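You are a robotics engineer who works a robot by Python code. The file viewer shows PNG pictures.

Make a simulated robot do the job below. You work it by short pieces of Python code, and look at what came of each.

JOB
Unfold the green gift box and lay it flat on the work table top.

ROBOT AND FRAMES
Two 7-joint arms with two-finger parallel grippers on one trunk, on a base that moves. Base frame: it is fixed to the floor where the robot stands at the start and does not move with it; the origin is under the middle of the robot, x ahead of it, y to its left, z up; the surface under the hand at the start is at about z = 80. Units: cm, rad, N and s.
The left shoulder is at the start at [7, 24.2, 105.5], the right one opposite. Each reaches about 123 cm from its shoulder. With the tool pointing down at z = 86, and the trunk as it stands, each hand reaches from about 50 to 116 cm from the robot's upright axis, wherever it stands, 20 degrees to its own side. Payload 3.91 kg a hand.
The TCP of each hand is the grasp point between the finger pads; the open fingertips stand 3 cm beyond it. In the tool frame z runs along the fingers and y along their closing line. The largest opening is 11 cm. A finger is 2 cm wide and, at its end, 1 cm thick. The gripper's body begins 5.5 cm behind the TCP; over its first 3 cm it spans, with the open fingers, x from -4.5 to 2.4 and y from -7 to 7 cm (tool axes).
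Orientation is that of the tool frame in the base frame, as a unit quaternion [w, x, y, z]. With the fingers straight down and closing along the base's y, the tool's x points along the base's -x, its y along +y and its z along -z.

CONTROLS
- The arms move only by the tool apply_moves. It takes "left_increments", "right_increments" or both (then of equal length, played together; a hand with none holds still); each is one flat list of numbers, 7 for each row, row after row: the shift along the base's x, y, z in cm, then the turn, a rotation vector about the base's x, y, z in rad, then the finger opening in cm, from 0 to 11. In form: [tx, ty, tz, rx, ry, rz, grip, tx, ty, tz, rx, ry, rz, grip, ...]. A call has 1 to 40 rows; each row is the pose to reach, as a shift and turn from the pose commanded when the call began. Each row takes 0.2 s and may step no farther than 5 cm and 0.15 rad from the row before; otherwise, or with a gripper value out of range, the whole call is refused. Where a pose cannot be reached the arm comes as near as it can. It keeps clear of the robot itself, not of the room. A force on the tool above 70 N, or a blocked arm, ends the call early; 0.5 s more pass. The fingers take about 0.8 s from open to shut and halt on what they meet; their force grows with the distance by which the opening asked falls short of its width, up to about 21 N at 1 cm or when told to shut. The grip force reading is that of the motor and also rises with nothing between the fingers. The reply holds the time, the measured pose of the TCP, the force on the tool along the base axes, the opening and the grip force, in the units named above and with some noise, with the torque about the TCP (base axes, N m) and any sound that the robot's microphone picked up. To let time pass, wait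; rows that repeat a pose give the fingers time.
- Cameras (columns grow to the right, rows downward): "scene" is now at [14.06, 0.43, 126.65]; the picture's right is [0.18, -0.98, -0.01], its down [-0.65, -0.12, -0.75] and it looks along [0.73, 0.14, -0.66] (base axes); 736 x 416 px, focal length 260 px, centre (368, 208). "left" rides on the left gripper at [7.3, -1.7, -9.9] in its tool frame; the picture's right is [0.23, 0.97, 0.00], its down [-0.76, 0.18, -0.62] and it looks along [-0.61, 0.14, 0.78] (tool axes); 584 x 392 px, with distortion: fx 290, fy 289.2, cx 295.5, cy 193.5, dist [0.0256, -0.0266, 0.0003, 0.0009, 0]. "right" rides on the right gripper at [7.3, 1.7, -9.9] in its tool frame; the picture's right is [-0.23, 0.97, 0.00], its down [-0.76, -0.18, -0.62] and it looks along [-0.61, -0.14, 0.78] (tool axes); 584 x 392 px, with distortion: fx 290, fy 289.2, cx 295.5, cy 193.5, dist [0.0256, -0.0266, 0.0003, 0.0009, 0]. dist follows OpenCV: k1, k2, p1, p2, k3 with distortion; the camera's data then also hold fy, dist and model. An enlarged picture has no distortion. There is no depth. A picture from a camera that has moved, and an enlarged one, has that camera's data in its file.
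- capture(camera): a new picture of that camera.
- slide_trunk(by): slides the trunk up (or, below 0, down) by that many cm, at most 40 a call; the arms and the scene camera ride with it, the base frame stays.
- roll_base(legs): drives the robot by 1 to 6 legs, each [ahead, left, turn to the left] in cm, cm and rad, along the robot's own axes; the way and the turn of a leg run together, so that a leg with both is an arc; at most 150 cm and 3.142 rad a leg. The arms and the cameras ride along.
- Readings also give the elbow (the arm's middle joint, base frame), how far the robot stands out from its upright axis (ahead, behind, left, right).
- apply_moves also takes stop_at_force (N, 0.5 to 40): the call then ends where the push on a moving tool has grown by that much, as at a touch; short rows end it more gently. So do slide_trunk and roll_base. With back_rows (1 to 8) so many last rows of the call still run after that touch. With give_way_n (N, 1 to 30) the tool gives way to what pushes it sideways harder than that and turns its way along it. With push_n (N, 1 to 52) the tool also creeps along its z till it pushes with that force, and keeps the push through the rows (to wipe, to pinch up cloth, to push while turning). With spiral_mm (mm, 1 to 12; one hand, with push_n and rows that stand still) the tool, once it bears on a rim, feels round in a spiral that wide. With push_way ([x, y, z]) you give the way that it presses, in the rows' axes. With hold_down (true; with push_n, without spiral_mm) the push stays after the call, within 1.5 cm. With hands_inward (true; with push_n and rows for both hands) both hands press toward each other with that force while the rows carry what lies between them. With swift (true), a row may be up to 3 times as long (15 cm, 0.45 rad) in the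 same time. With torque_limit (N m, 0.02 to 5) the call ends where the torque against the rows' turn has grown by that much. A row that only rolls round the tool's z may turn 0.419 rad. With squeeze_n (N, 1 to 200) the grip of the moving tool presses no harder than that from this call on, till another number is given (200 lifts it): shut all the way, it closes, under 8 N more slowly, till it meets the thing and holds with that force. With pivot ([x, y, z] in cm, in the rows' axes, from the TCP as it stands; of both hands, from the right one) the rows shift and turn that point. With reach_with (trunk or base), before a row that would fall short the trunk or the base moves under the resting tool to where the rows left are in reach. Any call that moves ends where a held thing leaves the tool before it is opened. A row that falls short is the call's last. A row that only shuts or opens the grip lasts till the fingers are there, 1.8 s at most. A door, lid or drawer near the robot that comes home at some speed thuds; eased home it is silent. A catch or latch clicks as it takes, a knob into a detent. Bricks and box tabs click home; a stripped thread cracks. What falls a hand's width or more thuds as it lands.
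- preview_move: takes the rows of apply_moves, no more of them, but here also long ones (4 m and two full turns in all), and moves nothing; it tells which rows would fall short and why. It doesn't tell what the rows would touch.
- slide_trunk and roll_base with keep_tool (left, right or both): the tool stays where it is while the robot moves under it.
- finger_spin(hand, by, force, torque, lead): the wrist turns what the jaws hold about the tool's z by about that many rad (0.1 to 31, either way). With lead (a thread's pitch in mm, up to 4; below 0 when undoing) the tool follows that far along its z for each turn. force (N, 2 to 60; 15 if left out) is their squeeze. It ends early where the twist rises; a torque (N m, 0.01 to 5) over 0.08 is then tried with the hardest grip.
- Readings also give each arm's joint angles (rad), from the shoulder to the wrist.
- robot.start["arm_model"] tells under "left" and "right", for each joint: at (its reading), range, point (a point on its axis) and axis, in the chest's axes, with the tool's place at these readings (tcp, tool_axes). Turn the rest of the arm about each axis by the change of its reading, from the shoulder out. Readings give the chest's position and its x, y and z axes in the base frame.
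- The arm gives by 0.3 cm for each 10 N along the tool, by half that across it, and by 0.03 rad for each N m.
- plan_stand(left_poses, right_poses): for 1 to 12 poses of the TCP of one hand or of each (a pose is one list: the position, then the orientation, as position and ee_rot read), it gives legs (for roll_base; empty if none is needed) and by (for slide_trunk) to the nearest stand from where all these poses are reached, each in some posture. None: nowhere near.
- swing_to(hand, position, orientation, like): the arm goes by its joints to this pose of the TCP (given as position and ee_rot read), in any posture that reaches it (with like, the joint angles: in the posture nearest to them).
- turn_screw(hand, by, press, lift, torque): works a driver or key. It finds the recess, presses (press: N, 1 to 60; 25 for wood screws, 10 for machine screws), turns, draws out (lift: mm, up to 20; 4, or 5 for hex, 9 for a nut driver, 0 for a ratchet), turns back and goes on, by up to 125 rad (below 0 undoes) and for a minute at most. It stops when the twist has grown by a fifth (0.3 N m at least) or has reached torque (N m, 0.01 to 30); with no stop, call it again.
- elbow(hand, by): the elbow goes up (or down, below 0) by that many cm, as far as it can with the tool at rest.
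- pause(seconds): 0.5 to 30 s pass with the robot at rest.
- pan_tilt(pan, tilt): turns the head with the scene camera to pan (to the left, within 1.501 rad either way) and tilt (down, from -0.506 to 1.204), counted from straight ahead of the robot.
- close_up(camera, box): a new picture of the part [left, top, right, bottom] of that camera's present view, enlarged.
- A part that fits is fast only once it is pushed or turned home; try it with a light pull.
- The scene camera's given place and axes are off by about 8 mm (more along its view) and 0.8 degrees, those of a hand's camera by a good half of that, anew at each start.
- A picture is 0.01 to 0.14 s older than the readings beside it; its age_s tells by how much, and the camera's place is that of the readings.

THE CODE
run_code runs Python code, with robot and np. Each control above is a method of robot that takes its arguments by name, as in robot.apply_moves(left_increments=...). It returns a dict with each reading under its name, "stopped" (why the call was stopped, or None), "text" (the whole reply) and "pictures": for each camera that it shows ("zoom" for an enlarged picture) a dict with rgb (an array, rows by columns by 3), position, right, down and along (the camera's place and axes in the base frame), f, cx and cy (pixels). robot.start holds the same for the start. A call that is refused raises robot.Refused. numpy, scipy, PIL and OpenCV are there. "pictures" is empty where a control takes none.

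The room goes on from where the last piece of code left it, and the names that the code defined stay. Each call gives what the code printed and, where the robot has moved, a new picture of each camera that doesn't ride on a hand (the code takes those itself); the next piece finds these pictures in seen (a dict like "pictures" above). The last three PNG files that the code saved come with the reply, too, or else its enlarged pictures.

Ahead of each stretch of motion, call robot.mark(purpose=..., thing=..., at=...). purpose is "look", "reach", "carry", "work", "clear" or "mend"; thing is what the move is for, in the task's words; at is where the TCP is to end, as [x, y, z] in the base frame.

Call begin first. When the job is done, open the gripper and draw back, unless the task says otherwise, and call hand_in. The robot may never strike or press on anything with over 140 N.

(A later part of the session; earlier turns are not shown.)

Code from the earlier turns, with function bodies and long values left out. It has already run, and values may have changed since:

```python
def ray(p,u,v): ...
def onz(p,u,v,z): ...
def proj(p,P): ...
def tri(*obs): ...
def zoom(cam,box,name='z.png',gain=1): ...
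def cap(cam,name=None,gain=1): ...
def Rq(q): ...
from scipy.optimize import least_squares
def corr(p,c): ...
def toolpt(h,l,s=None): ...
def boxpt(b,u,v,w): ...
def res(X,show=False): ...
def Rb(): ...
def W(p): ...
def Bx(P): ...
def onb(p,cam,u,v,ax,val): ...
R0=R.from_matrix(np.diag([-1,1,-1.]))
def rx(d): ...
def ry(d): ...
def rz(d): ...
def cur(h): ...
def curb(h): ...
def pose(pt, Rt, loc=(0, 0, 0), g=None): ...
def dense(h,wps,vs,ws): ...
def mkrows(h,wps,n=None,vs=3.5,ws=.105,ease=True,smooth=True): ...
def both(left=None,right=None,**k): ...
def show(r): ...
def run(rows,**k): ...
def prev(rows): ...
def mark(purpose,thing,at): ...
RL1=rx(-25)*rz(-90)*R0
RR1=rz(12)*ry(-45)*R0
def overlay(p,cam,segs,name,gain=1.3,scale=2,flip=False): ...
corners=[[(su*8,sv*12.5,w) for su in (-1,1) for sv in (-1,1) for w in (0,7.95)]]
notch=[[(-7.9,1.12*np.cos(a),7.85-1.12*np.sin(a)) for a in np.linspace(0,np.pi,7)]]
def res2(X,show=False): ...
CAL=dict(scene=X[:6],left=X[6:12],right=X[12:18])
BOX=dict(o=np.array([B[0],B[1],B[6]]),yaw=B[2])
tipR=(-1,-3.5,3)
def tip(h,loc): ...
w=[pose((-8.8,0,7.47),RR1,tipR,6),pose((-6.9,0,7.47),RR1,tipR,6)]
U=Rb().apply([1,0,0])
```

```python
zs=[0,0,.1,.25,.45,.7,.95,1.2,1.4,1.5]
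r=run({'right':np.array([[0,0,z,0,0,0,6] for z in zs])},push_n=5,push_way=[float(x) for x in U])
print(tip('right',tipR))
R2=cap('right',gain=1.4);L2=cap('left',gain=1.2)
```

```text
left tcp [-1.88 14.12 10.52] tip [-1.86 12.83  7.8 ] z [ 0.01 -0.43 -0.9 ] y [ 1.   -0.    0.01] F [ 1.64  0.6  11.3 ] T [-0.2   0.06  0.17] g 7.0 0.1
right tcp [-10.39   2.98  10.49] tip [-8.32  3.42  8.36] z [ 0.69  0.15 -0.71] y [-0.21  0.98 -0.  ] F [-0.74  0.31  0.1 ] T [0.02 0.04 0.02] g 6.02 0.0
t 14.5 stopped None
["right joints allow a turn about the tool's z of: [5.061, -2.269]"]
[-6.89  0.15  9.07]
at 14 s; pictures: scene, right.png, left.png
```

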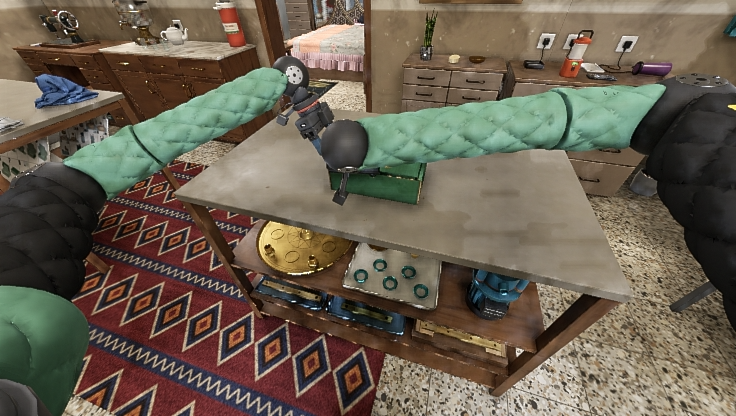

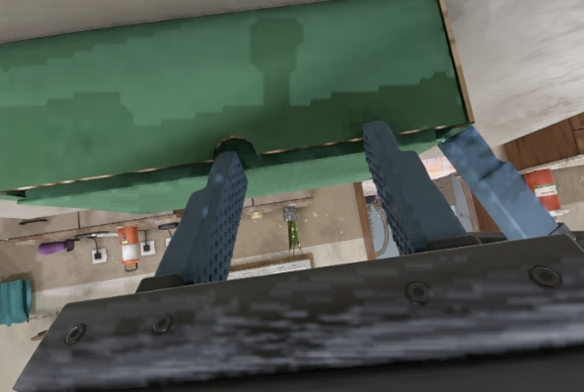

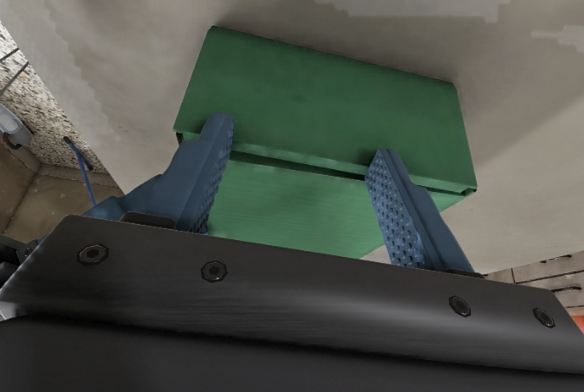

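```python
n2=zoom('right',[180,120,300,210],'n1.png',1.6)
n3=zoom('right',[0,150,120,230],'n2.png',1.6)
n4=zoom('right',[370,90,490,170],'n3.png',1.6)
```

```text
at 14 s; pictures: n1.png, n2.png, n3.png
```

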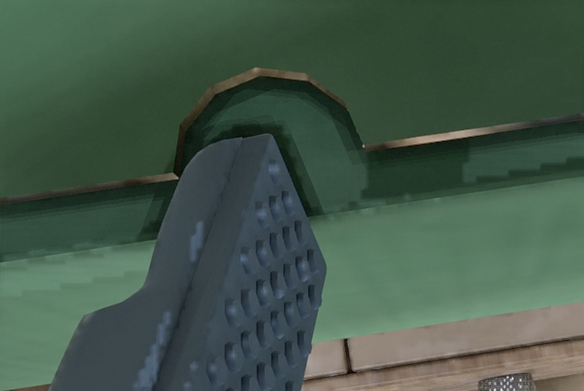

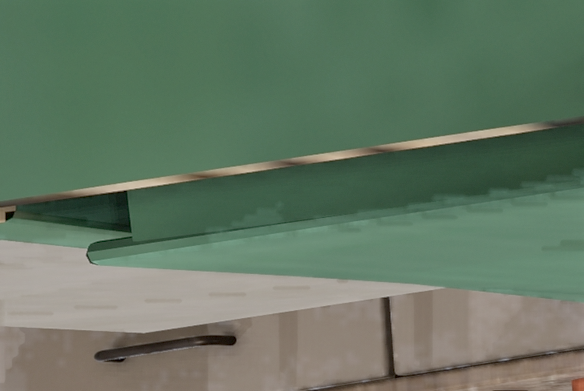

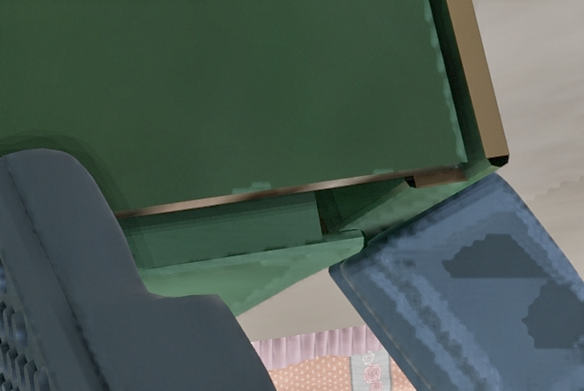

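```python
w=[pose((-7.9,0,8.7),RR1,tipR,6),pose((-8.0,0,7.6),RR1,tipR,6)]
mark('mend','set the fingertip lower on the tuck flap of the lid',w[-1][0])
r=run({'right':mkrows('right',w,vs=.8,ease=False)})
w=[pose((-7.5,0,7.55),RR1,tipR,6),pose((-7.0,0,7.9),RR1,tipR,6)]
mark('work','press the tuck flap inward and lift the lid',w[-1][0])
r=run({'right':mkrows('right',w,vs=.25,ease=False)},stop_at_force=9)
print(tip('right',tipR))
R2=cap('right',gain=1.4);n2=zoom('right',[180,120,300,210],'n1.png',1.6);n3=zoom('right',[0,150,120,230],'n2.png',1.6)
```

```text
left tcp [-1.88 14.12 10.52] tip [-1.86 12.83  7.8 ] z [ 0.01 -0.43 -0.9 ] y [ 1.   -0.    0.01] F [ 0.68  1.09 11.6 ] T [-0.18 -0.03  0.15] g 7.0 0.1
right tcp [-11.55   2.76   9.08] tip [-9.48  3.21  6.95] z [ 0.69  0.15 -0.71] y [-0.21  0.98 -0.  ] F [ 0.12 -0.19  0.5 ] T [-0.02 -0.    0.  ] g 6.02 0.1
t 15.4 stopped None
["right joints allow a turn about the tool's z of: [4.887, -2.269]"]
left tcp [-1.91 13.84 10.55] tip [-1.87 12.56  7.83] z [ 0.01 -0.43 -0.91] y [ 1.   -0.    0.02] F [ 0.65  1.29 11.2 ] T [-0.14 -0.29  0.11] g 7.03 0.7
right tcp [-10.48   2.78   9.25] tip [-8.41  3.2   7.12] z [ 0.69  0.14 -0.71] y [-0.2   0.98 -0.  ] F [-2.27 -2.08 -0.4 ] T [-0.    0.04 -0.12] g 6.03 0.1
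t 16.9 stopped None
["right joints allow a turn about the tool's z of: [4.887, -2.269]"]
[-7.02 -0.09  7.83]
at 17 s; pictures: scene, right.png, n1.png, n2.png
```

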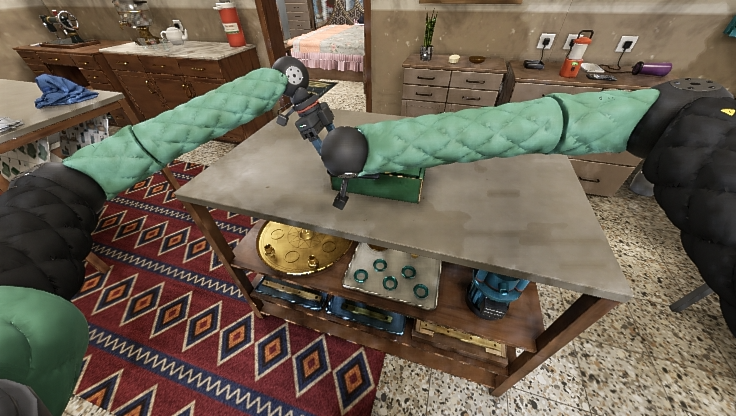

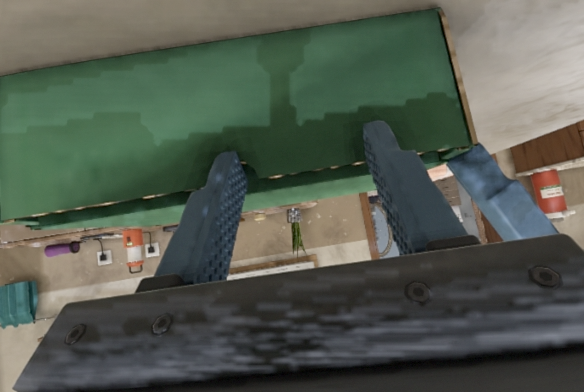

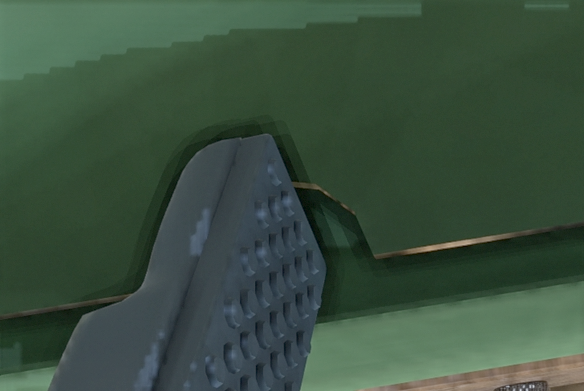

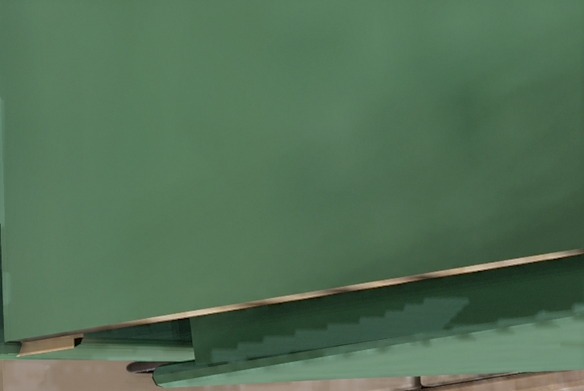

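```python
s1=zoom('scene',[300,110,440,220],'s1.png',1.3)
L2=cap('left',gain=1.2)
overlay(L2,'left',corners+notch,'o1.png');overlay(R2,'right',corners+notch,'o2.png')
```

```text
at 17 s; pictures: left.png, o1.png, o2.png
```

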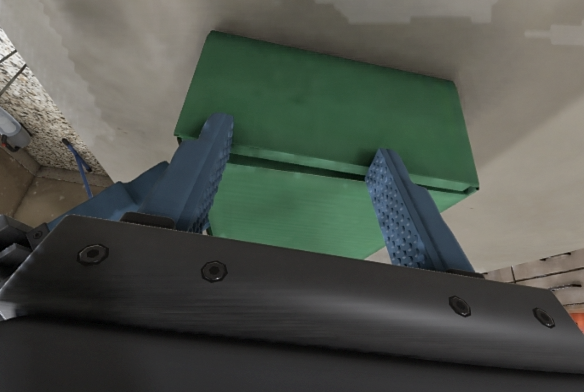

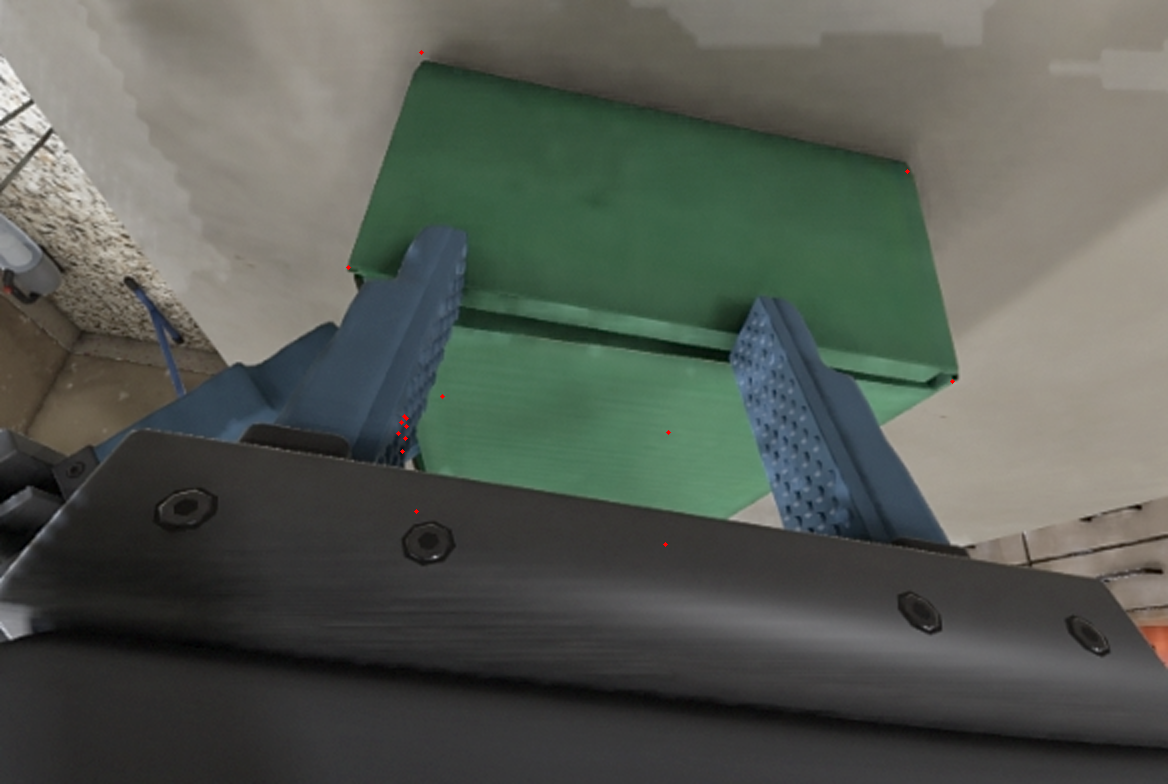

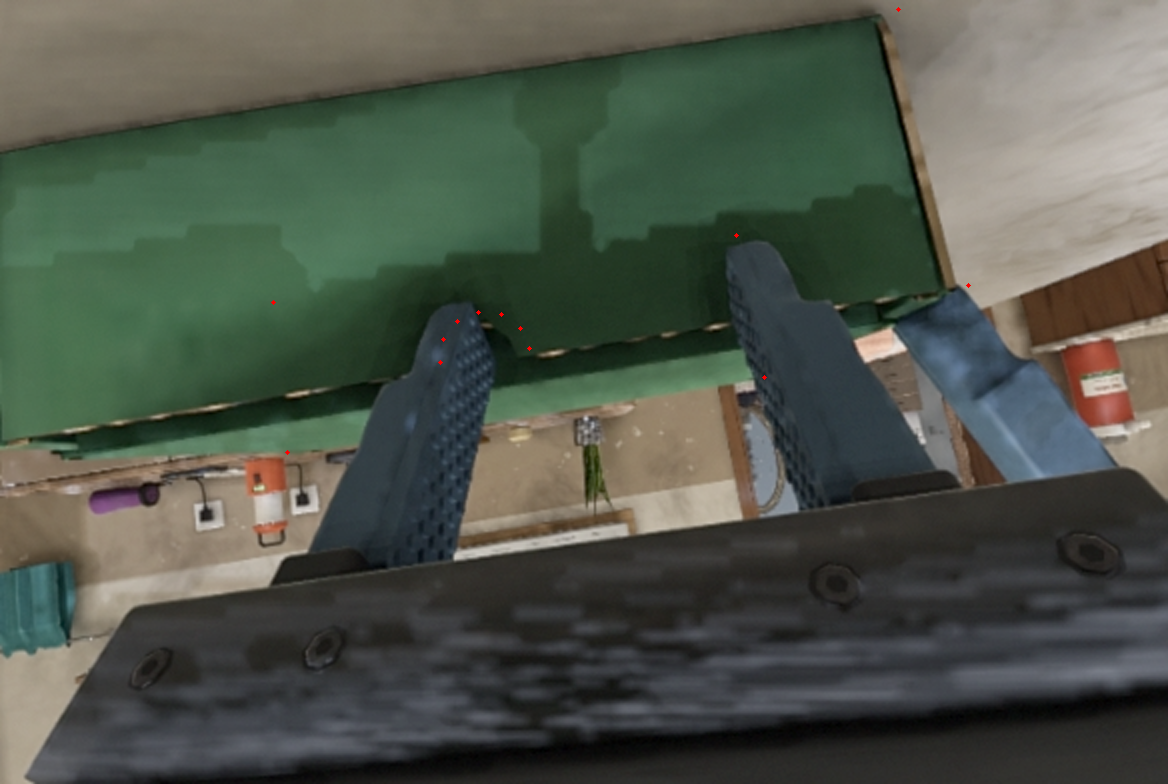

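```python
def fitbox(obs,upd=True):
    def f(x):
        r=[]
        for p,cam,pt,uv in obs:
            c,s=np.cos(x[2]),np.sin(x[2])
            P=np.array([x[0]+c*pt[0]-s*pt[1],x[1]+s*pt[0]+c*pt[1],BOX['o'][2]+pt[2]])
            r.extend((proj(corr(p,CAL[cam]),P)-uv)/(p['f']/270))
        return np.array(r)
    s=least_squares(f,[BOX['o'][0],BOX['o'][1],BOX['yaw']])
    print('box',s.x[:2],round(s.x[2],4),'res',f(s.x))
    if upd: BOX['o']=np.array([s.x[0],s.x[1],BOX['o'][2]]);BOX['yaw']=s.x[2]
hu,hv,HH=7.9,12.56,7.98
h2=lambda u,v:np.array([u/2-.25,v/2-.25])
fitbox([(L2,'left',(-hu,hv,HH),h2(349,268)),(L2,'left',(hu,hv,HH),h2(959,377)),(L2,'left',(hu,hv,0),h2(909,162)),(R2,'right',(-hu,hv,0),h2(886,14)),(R2,'right',(-hu,hv,HH),h2(957,289)),(n2,'right',(-7.82,1.1,7.9),(374,257))])
print(tip('right',tipR),curb('left')[0])
print(onb(n2,'right',450,303,0,-7.5),onb(n3,'right',153,378,0,-7.45),onb(n3,'right',191,318,0,-7.5),onb(n3,'right',194,358,0,-7.5))
```

```text
box [76.81 10.27] -0.0808 res [ 1.58  3.13 -0.88 -0.75  0.77 -0.11  1.29 -1.18  0.34 -0.45  0.23 -1.48]
[-7.45  0.18  7.83] [-1.83 13.91 10.55]
[-7.5   1.87  8.63] [ -7.45 -11.11   8.56] [ -7.5  -10.62   7.98] [ -7.5  -10.61   8.42]
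at 17 s; pictures: none, as the robot has not moved
```

```python
U=Rb().apply([1,0,0]);V=Rb().apply([0,1,0])
mark('work','lift the lid of the green gift box by its tuck flap',cur('right')[0]+[0,0,1.2])
r=run({'left':np.tile([0,0,0,0,0,0,7],(3,1))},push_n=22,push_way=[0,0,-1],hold_down=True)
zs=[.05,.15,.3,.45,.6,.75,.9,1.0]
r=run({'right':np.array([[0,0,z,0,0,0,6] for z in zs])},push_n=5,push_way=[float(x) for x in U])
print(tip('right',tipR))
R2=cap('right',gain=1.4);n2=zoom('right',[180,120,300,210],'n1.png',1.6);n3=zoom('right',[0,150,120,230],'n2.png',1.6)
```

```text
left tcp [-1.83 13.9  10.52] tip [-1.84 12.6   7.81] z [-0.   -0.43 -0.9 ] y [ 1.   -0.04  0.02] F [-0.62  1.45 22.  ] T [-0.4  -0.25  0.11] g 7.03 0.9
right tcp [-10.79   3.19   9.27] tip [-8.7   3.54  7.14] z [ 0.7   0.12 -0.71] y [-0.16  0.99 -0.  ] F [-1.75 -0.74 -0.8 ] T [-0.01  0.03 -0.09] g 6.05 1.0
t 17.7 stopped None
["left joints allow a turn about the tool's z of: [2.094, -3.84]"]
left tcp [-1.83 13.93 10.52] tip [-1.84 12.63  7.81] z [-0.   -0.43 -0.9 ] y [ 1.   -0.04  0.02] F [-1.16  0.71 22.4 ] T [-0.35 -0.22  0.11] g 7.03 0.4
right tcp [-10.56   3.14  10.25] tip [-8.47  3.48  8.12] z [ 0.7   0.11 -0.71] y [-0.16  0.99  0.  ] F [-2.46 -0.6  -0.7 ] T [-0.01  0.06 -0.08] g 6.04 0.1
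t 19.6 stopped None
["right joints allow a turn about the tool's z of: [5.061, -2.269]"]
[-7.21  0.14  8.83]
at 20 s; pictures: scene, right.png, n1.png, n2.png
```

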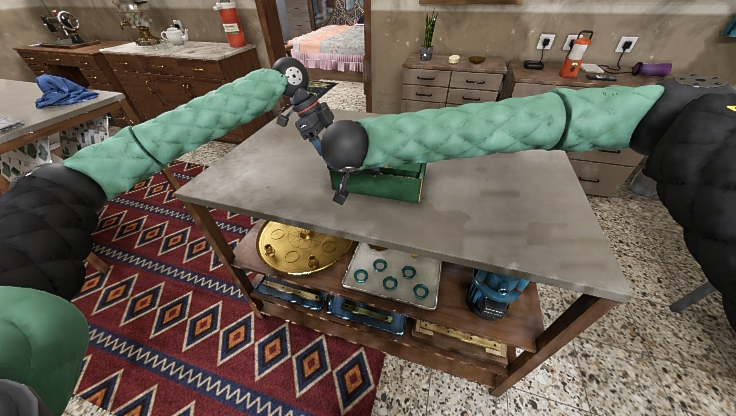

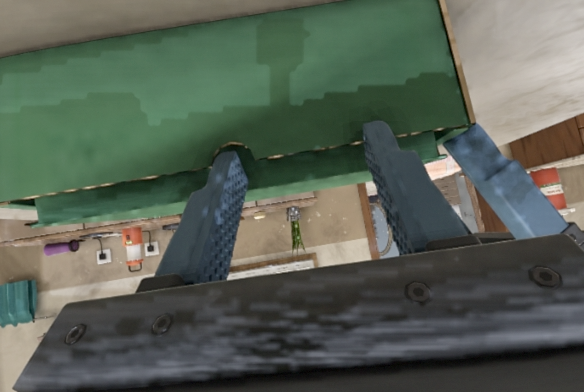

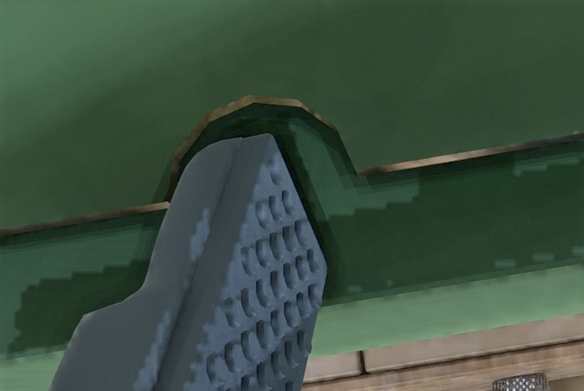

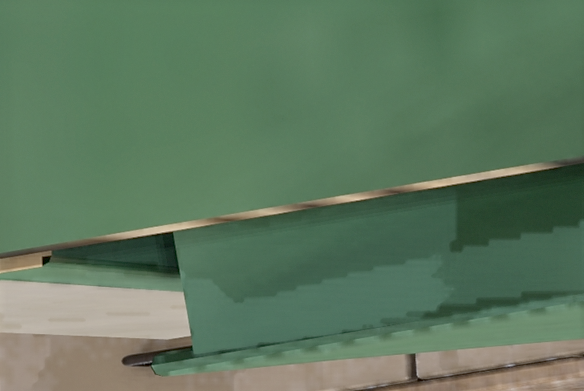

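```python
HG=np.array([7.75,0,7.85])
def arc_lid(dphi,n,push,turn=0.5,g=6):
    t0=tip('right',tipR);p0,r0=curb('right');d=t0-HG;ph0=np.degrees(np.arctan2(d[2],-d[0]))
    rows=[]
    for k in range(1,n+1):
        s=k/n;a=dphi*s
        t=HG+ry(a).apply(d);Rt=ry(a*turn)*r0
        p=t-Rt.apply(tipR)
        rows.append(np.r_[Rb().apply(p-p0),Rb().apply(ry(a*turn).as_rotvec()),g])
    m=np.radians(ph0+dphi/2);way=Rb().apply([np.cos(m),0,-np.sin(m)])
    mark('work','open the lid of the green gift box',cur('right')[0]+rows[-1][:3])
    r=run({'right':np.array(rows)},push_n=push,push_way=[float(x) for x in way])
    t=tip('right',tipR);d=t-HG;print('tip',t,'angle',np.degrees(np.arctan2(d[2],-d[0])),'radius',np.hypot(d[0],d[2]))
arc_lid(12,8,5,turn=0.3)
R2=cap('right',gain=1.4);n2=zoom('right',[180,120,300,210],'n1.png',1.6);L2=cap('left',gain=1.2)
```

```text
left tcp [-1.82 13.93 10.51] tip [-1.82 12.63  7.81] z [-0.   -0.43 -0.9 ] y [ 1.   -0.04  0.02] F [ 0.19  1.42 21.4 ] T [-0.37 -0.22  0.2 ] g 7.03 0.6
right tcp [-9.82  3.14 13.65] tip [-7.85  3.48 11.41] z [ 0.66  0.11 -0.75] y [-0.16  0.99  0.01] F [-4.99 -1.61 -0.8 ] T [-0.01  0.06 -0.19] g 6.05 1.0
t 21.7 stopped None
["right joints allow a turn about the tool's z of: [5.061, -2.094]"]
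tip [-6.55  0.14 12.04] angle 16.329832560157538 radius 14.905115745789065
at 22 s; pictures: scene, right.png, n1.png, left.png
```

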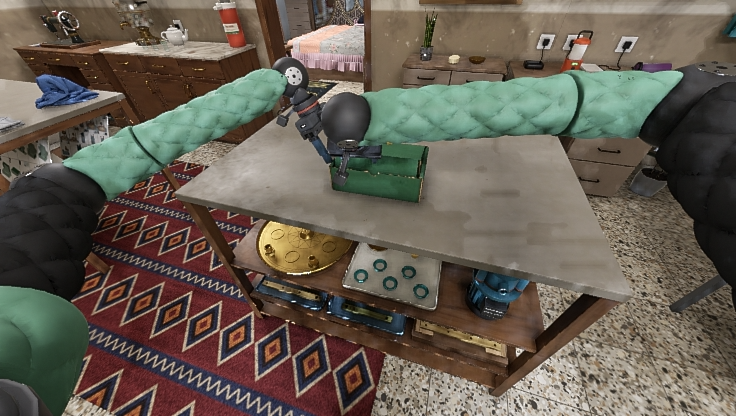

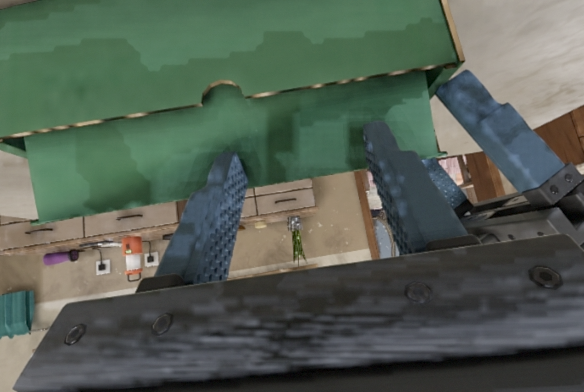

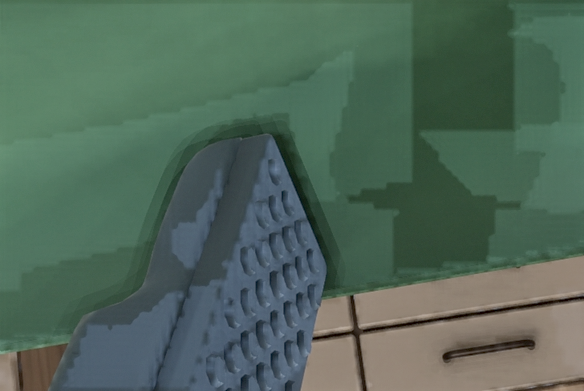

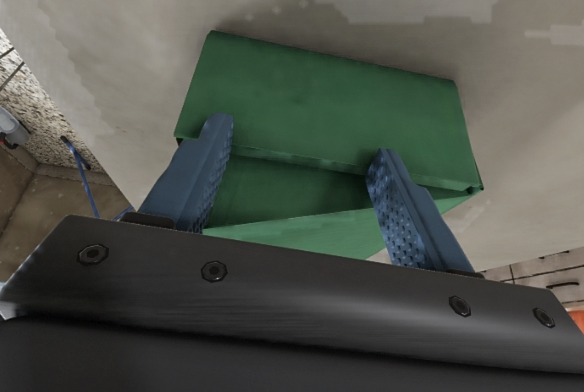

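```python
a1=zoom('left',[200,120,420,270],'n1.png',2.0)
a2=zoom('right',[380,30,540,190],'n2.png',1.8)
a3=zoom('scene',[320,125,440,210],'n3.png',1.4)
print(onb(n2,'right',450,275,0,-6.7),onb(R2,'right',38,220,0,-6.7),onb(R2,'right',25,137,0,-7.5))
```

```text
[-6.7   2.04 12.34] [ -6.7  -10.45  12.25] [ -7.5  -10.45   7.96]
at 22 s; pictures: n1.png, n2.png, n3.png
```

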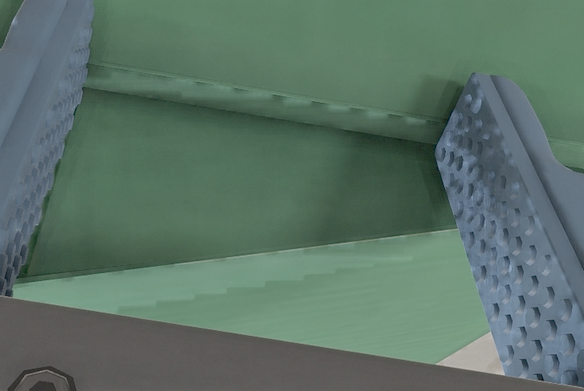

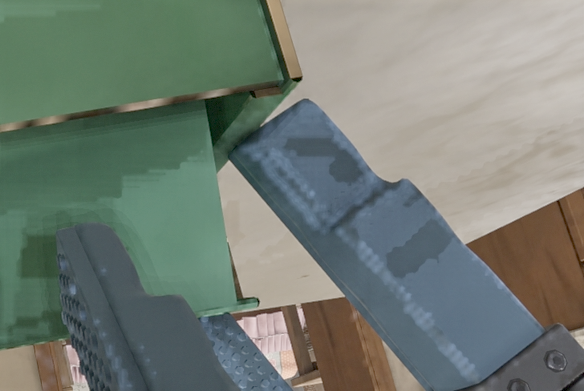

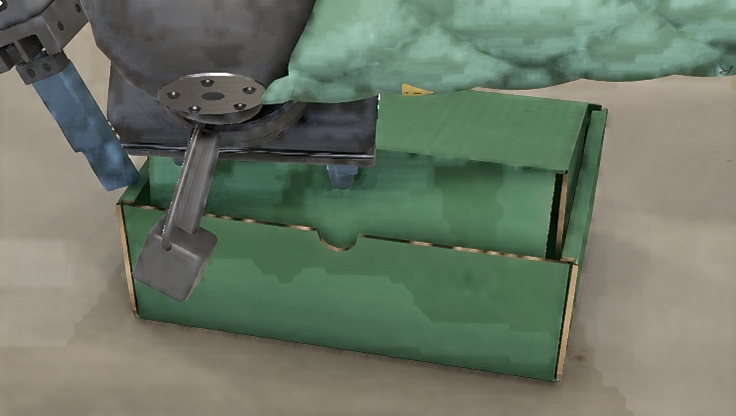

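```python
p0,Rn=curb('right')
def lidpt(phi,rad,below=0):
    a=np.radians(phi);return HG+rad*np.array([-np.cos(a),0,np.sin(a)])+below*np.array([-np.sin(a),0,-np.cos(a)])
w=[pose((-7.3,0.1,11.9),Rn,tipR,6),pose((-7.8,0.1,10.6),Rn,tipR,6),pose((-6.3,0.1,10.7),Rn,tipR,6)]
mark('work','hook the fingertip under the edge of the lid',w[-1][0])
r=run({'right':mkrows('right',w,vs=.6,ease=False)},stop_at_force=8)
print(tip('right',tipR))
R2=cap('right',gain=1.4);a3=zoom('scene',[320,125,440,210],'n3.png',1.4)
```

```text
left tcp [-1.92 14.03 10.44] tip [-1.89 12.73  7.74] z [ 0.01 -0.43 -0.9 ] y [ 1.   -0.04  0.03] F [ 0.81 -0.13 20.1 ] T [-0.32 -0.49  0.17] g 7.04 1.0
right tcp [-9.62  2.98 12.26] tip [-7.65  3.32 10.02] z [ 0.66  0.11 -0.75] y [-0.16  0.99  0.01] F [-6.79 -4.16  1.9 ] T [-0.06  0.04 -0.33] g 6.09 1.4
t 23.9 stopped None
["right joints allow a turn about the tool's z of: [5.061, -2.094]"]
[-6.36 -0.02 10.65]
at 24 s; pictures: scene, right.png, n3.png
```

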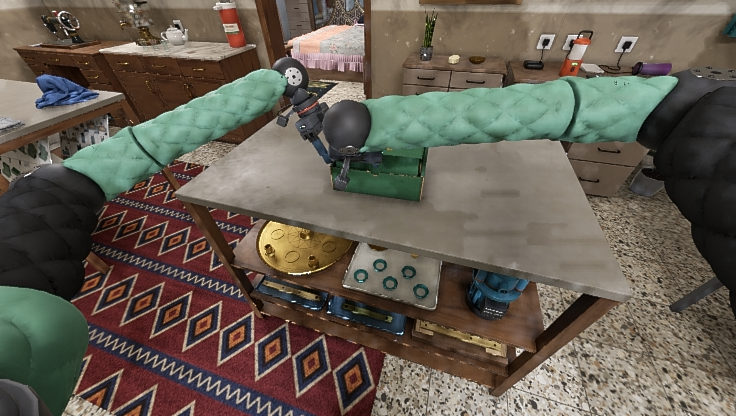

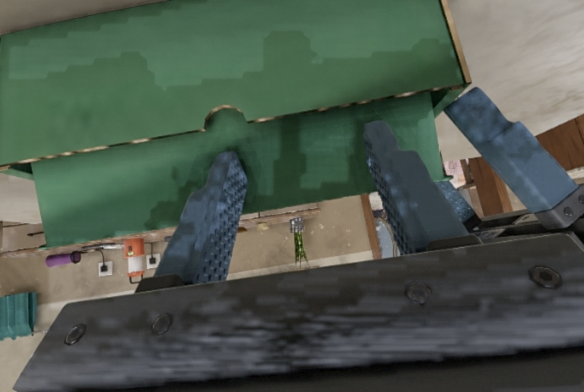

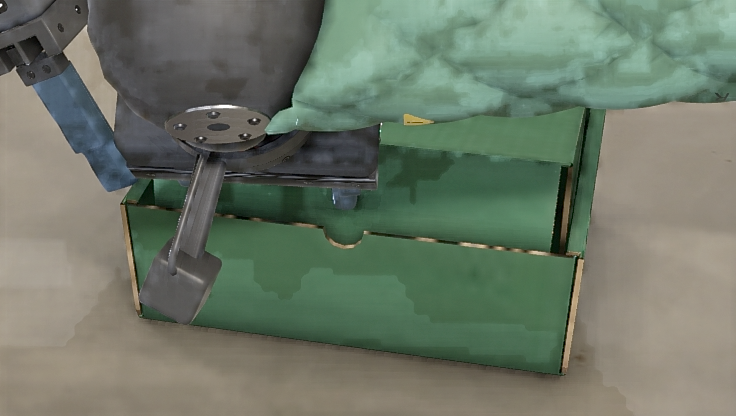

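```python
L2=cap('left',gain=1.2)
overlay(L2,'left',corners+notch,'o1.png');overlay(R2,'right',corners+notch,'o2.png')
```

```text
at 24 s; pictures: left.png, o1.png, o2.png
```

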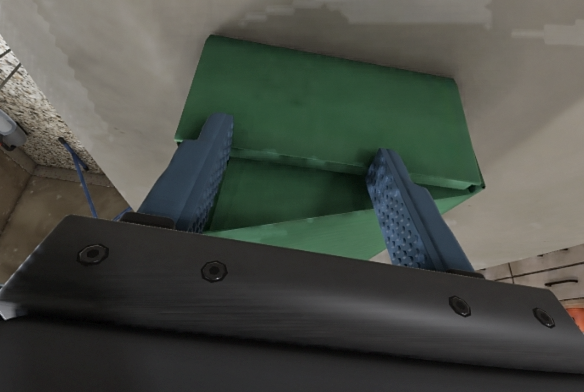

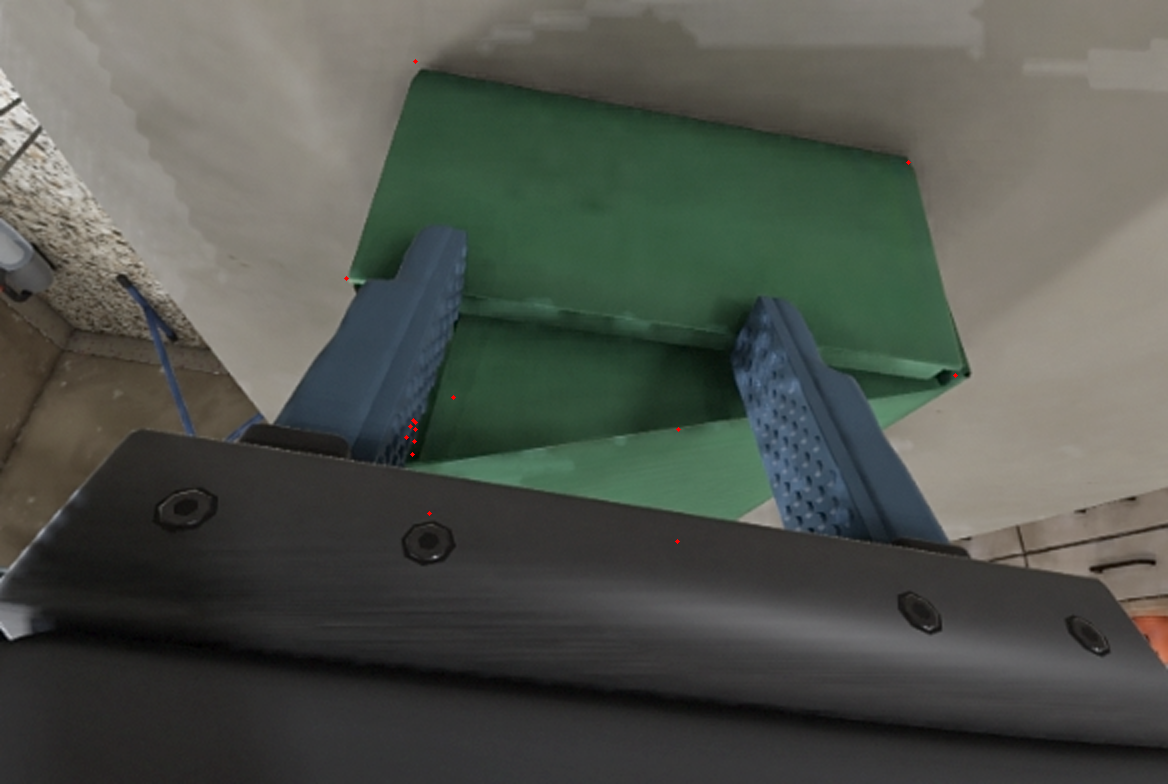

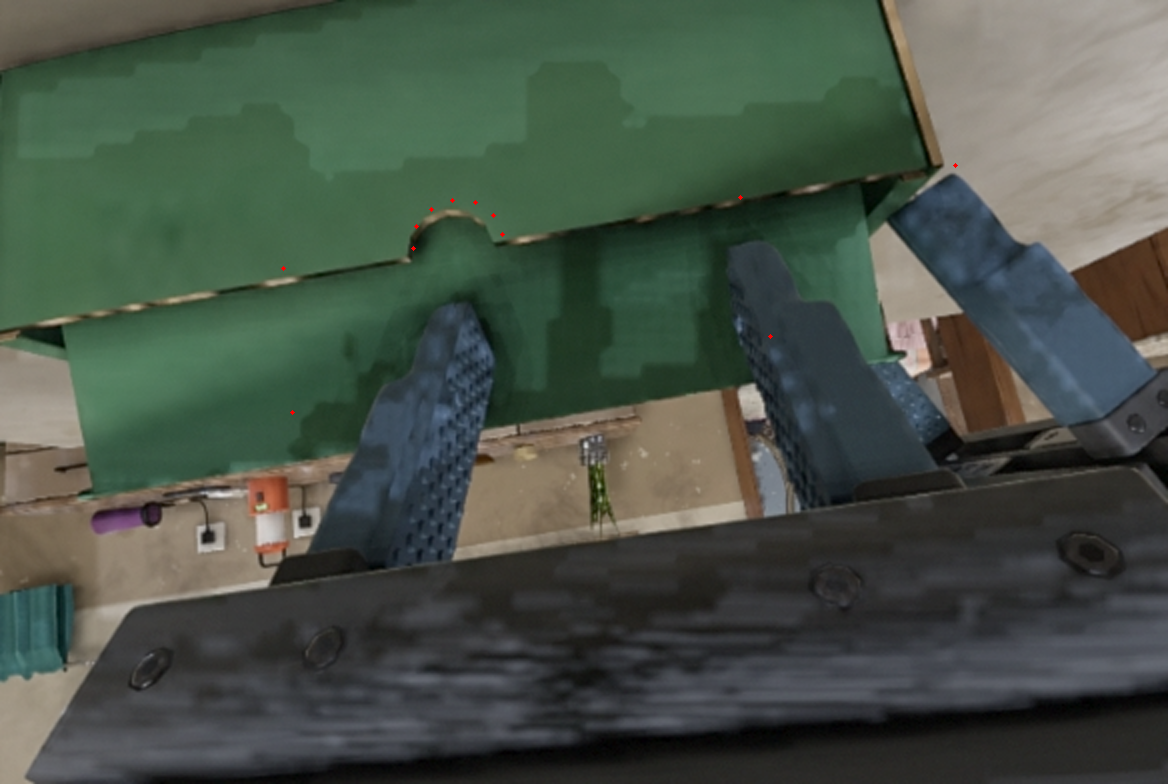

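```python
fitbox([(L2,'left',(-hu,hv,HH),h2(350,281)),(L2,'left',(hu,hv,HH),h2(962,372)),(L2,'left',(hu,hv,0),h2(910,156)),(R2,'right',(-hu,hv,HH),h2(943,166)),(R2,'right',(-7.82,1.1,7.9),h2(496,244)),(R2,'right',(-7.82,-1.1,7.9),h2(410,260))])
print(tip('right',tipR),tip('left',(0,3.5,3)),tip('left',(0,-3.5,3)))
arc_lid(16,9,3.5,turn=0.5)
R2=cap('right',gain=1.4);a3=zoom('scene',[300,90,450,210],'n3.png',1.4)
```

```text
box [77.18 10.24] -0.0506 res [ 0.61  1.42 -1.39 -0.61  0.52 -0.67  1.44  1.68 -0.46  0.44  0.31 -0.43]
[-6.73  0.18 10.65] [ 1.61 12.56  7.82] [-5.37 13.02  7.65]
left tcp [-1.85 14.09 10.43] tip [-1.86 12.79  7.73] z [-0.   -0.43 -0.9 ] y [ 1.   -0.06  0.03] F [ 2.21 -0.09 21.2 ] T [-0.34 -0.54  0.17] g 7.04 0.3
right tcp [-8.61  3.55 16.78] tip [-6.97  3.82 14.28] z [ 0.55  0.09 -0.83] y [-0.13  0.99  0.02] F [-5.91 -2.    2.  ] T [-0.07  0.09 -0.22] g 6.04 0.3
t 26.1 stopped None
["right joints allow a turn about the tool's z of: [4.887, -1.571]"]
tip [-5.69  0.44 14.76] angle 27.194977594595862 radius 15.112033134924701
at 26 s; pictures: scene, right.png, n3.png
```

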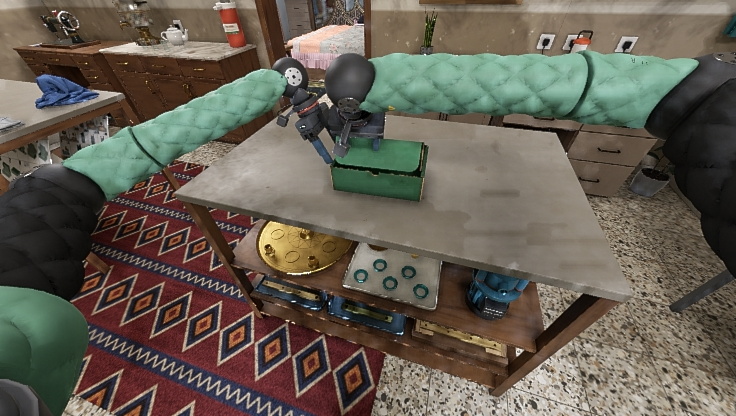

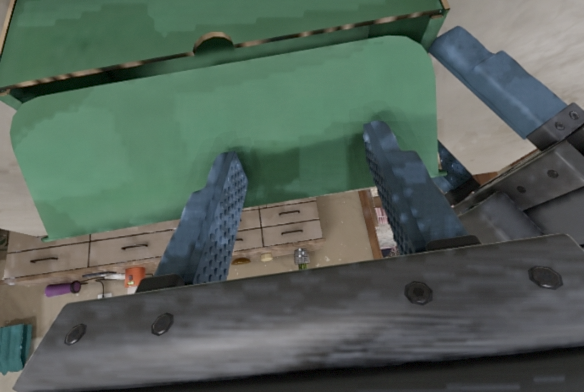

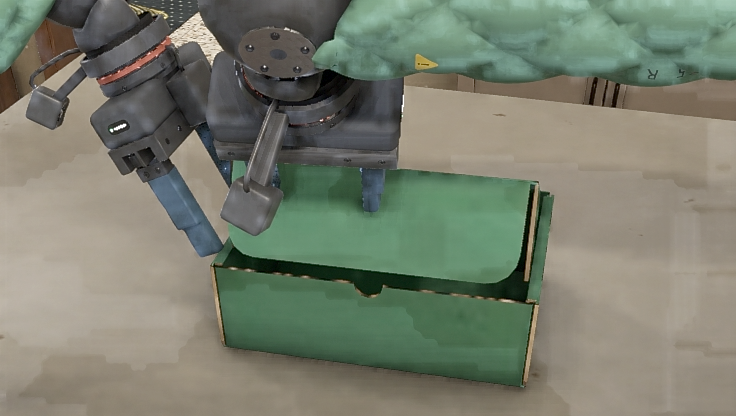

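```python
def arc_pos(dphi,n,turn,dr=0,g=6,**k):
    t0=tip('right',tipR);p0,r0=curb('right');d=t0-HG;dv=np.array([0,d[1],0]);d=d-dv;L=np.linalg.norm(d)
    rows=[]
    for i in range(1,n+1):
        s=i/n;a=dphi*s
        t=HG+dv+ry(a).apply(d)*(1+dr*min(1,3*s)/L);Rt=ry(a*turn)*r0
        rows.append(np.r_[Rb().apply(t-Rt.apply(tipR)-p0),Rb().apply(ry(a*turn).as_rotvec()),g])
    mark('work','open the lid of the green gift box',cur('right')[0]+rows[-1][:3])
    r=run({'right':np.array(rows)},**k)
    t=tip('right',tipR);d=t-HG;print('tip',t,'angle',np.degrees(np.arctan2(d[2],-d[0])),'radius',np.hypot(d[0],d[2]))
arc_pos(33,10,.6,dr=0.05)
R2=cap('right',gain=1.4);a3=zoom('scene',[290,60,460,210],'n3.png',1.4);L2=cap('left',gain=1.3)
```

```text
left tcp [-1.83 14.1  10.39] tip [-1.84 12.79  7.69] z [-0.   -0.44 -0.9 ] y [ 1.   -0.07  0.03] F [ 0.75 -0.96 20.3 ] T [-0.45 -0.81  0.02] g 7.04 0.7
right tcp [-1.83  3.33 24.03] tip [-1.13  3.61 21.12] z [ 0.23  0.09 -0.97] y [-0.11  0.99  0.07] F [-4.34 -1.32  4.5 ] T [-0.18  0.03 -0.23] g 6.04 0.9
t 28.6 stopped None
["right joints allow a turn about the tool's z of: [4.887, -1.047]"]
tip [ 0.23  0.23 21.13] angle 60.46380782404238 radius 15.261060426424121
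at 29 s; pictures: scene, right.png, n3.png, left.png
```

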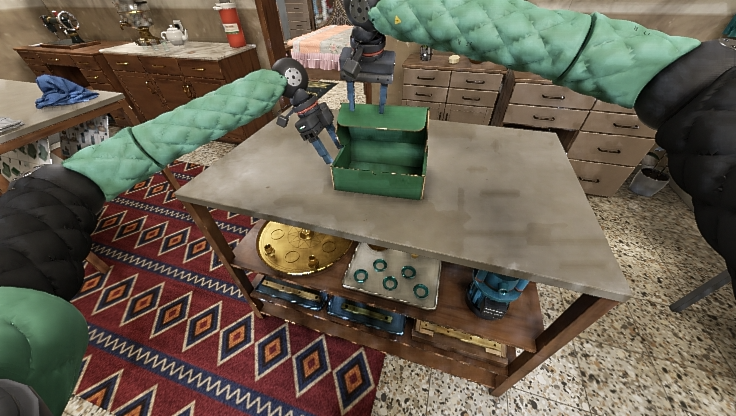

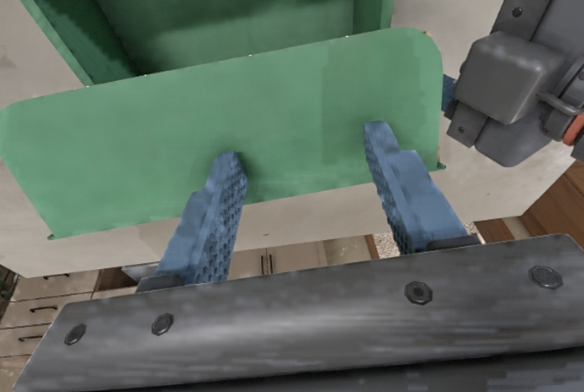

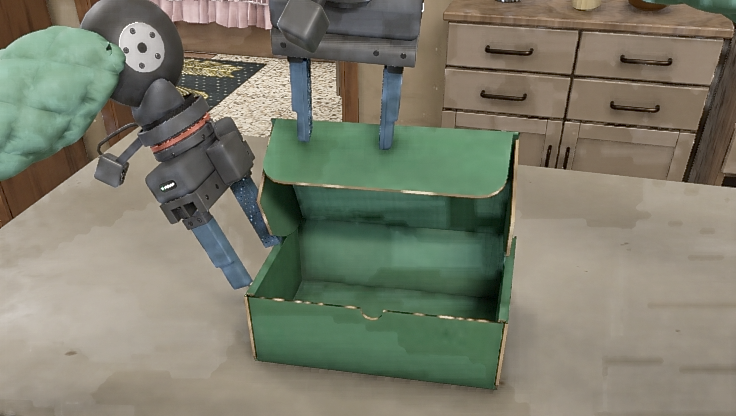

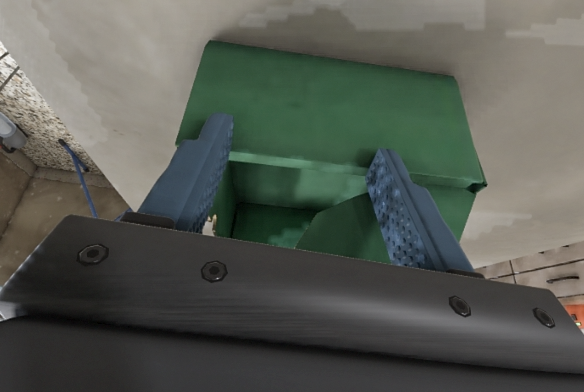

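```python
arc_pos(50,14,.42,dr=0.1)
R2=cap('right',gain=1.4);a3=zoom('scene',[290,50,470,210],'n3.png',1.4);L2=cap('left',gain=1.5)
```

```text
left tcp [-1.61 14.12 10.26] tip [-1.62 12.81  7.56] z [-0.   -0.44 -0.9 ] y [ 1.   -0.08  0.04] F [ 0.77 -1.46 21.2 ] T [-0.46 -0.83 -0.06] g 7.03 0.9
right tcp [12.35  3.36 25.87] tip [11.96  3.64 22.91] z [-0.13  0.09 -0.99] y [-0.09  0.99  0.1 ] F [ 2.62 -0.37  9.2 ] T [-0.28 -0.11  0.07] g 5.99 0.0
t 31.7 stopped None
["right joints allow a turn about the tool's z of: [5.236, -0.698]"]
tip [13.26  0.27 22.42] angle 110.72742666810485 radius 15.579050240841886
at 32 s; pictures: scene, right.png, n3.png, left.png
```

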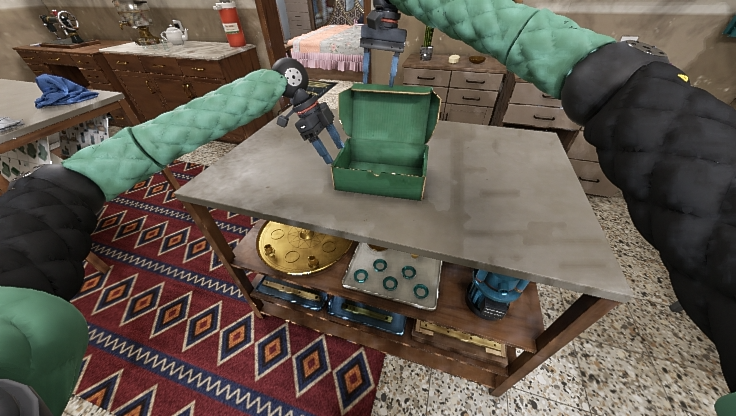

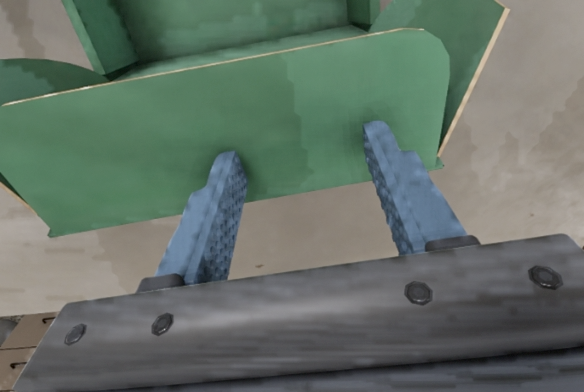

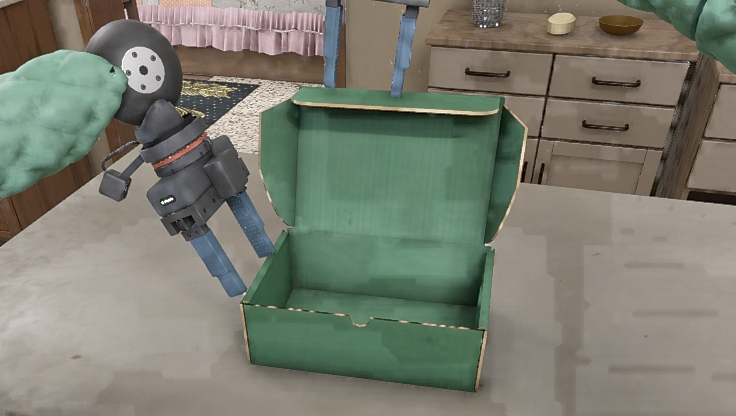

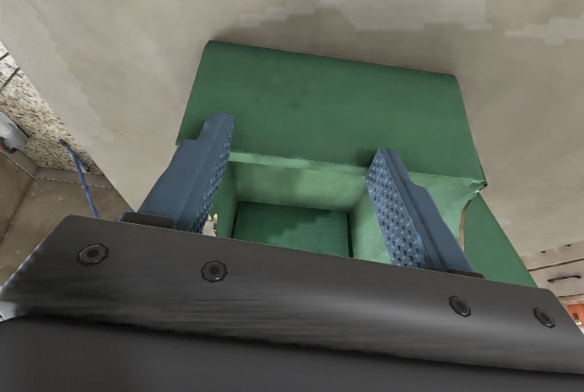

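```python
b1=zoom('scene',[325,130,385,185],'n1.png',1.8)
b2=zoom('left',[210,150,390,270],'n2.png',2.0)
b3=zoom('right',[20,0,200,120],'n3.png',1.8)
```

```text
at 32 s; pictures: n1.png, n2.png, n3.png
```

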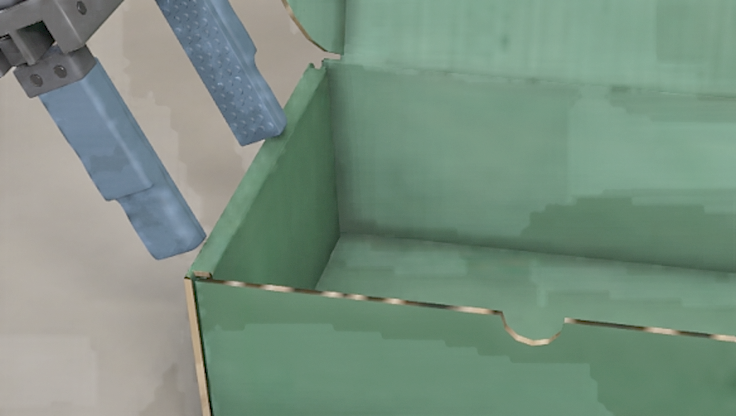

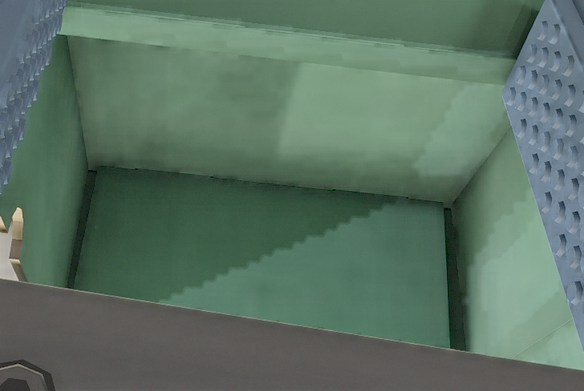

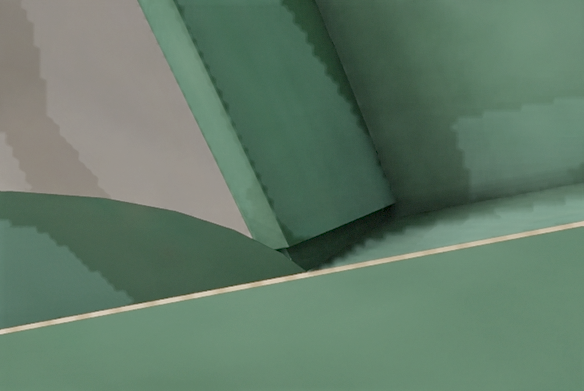

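```python
p0,Rn=curb('right')
w=[pose((12.5,0.3,26.5),Rn,tipR,6),pose((5,-1.5,31.5),rz(25)*ry(-15)*R0,(0,0,3),6)]
mark('reach','tuck flap of the lid',w[-1][0])
rows={'right':mkrows('right',w,vs=2.5)};_=prev(rows)
r=run(rows)
R2=cap('right',gain=1.4);a3=zoom('scene',[290,50,470,210],'n3.png',1.4)
```

```text
every row is in reach
left tcp [-1.63 14.12 10.25] tip [-1.63 12.81  7.55] z [ 0.   -0.43 -0.9 ] y [ 1.   -0.07  0.04] F [ 1.42 -0.43 20.9 ] T [-0.43 -0.89  0.03] g 7.02 0.8
right tcp [ 4.5  -1.88 33.91] tip [ 5.21 -1.53 31.01] z [ 0.23  0.12 -0.97] y [-0.42  0.91  0.01] F [ 0.01 -0.2  -0.6 ] T [-0.03  0.03 -0.02] g 6.03 0.0
t 34.4 stopped None
["right joints allow a turn about the tool's z of: [5.236, -0.524]"]
at 34 s; pictures: scene, right.png, n3.png
```

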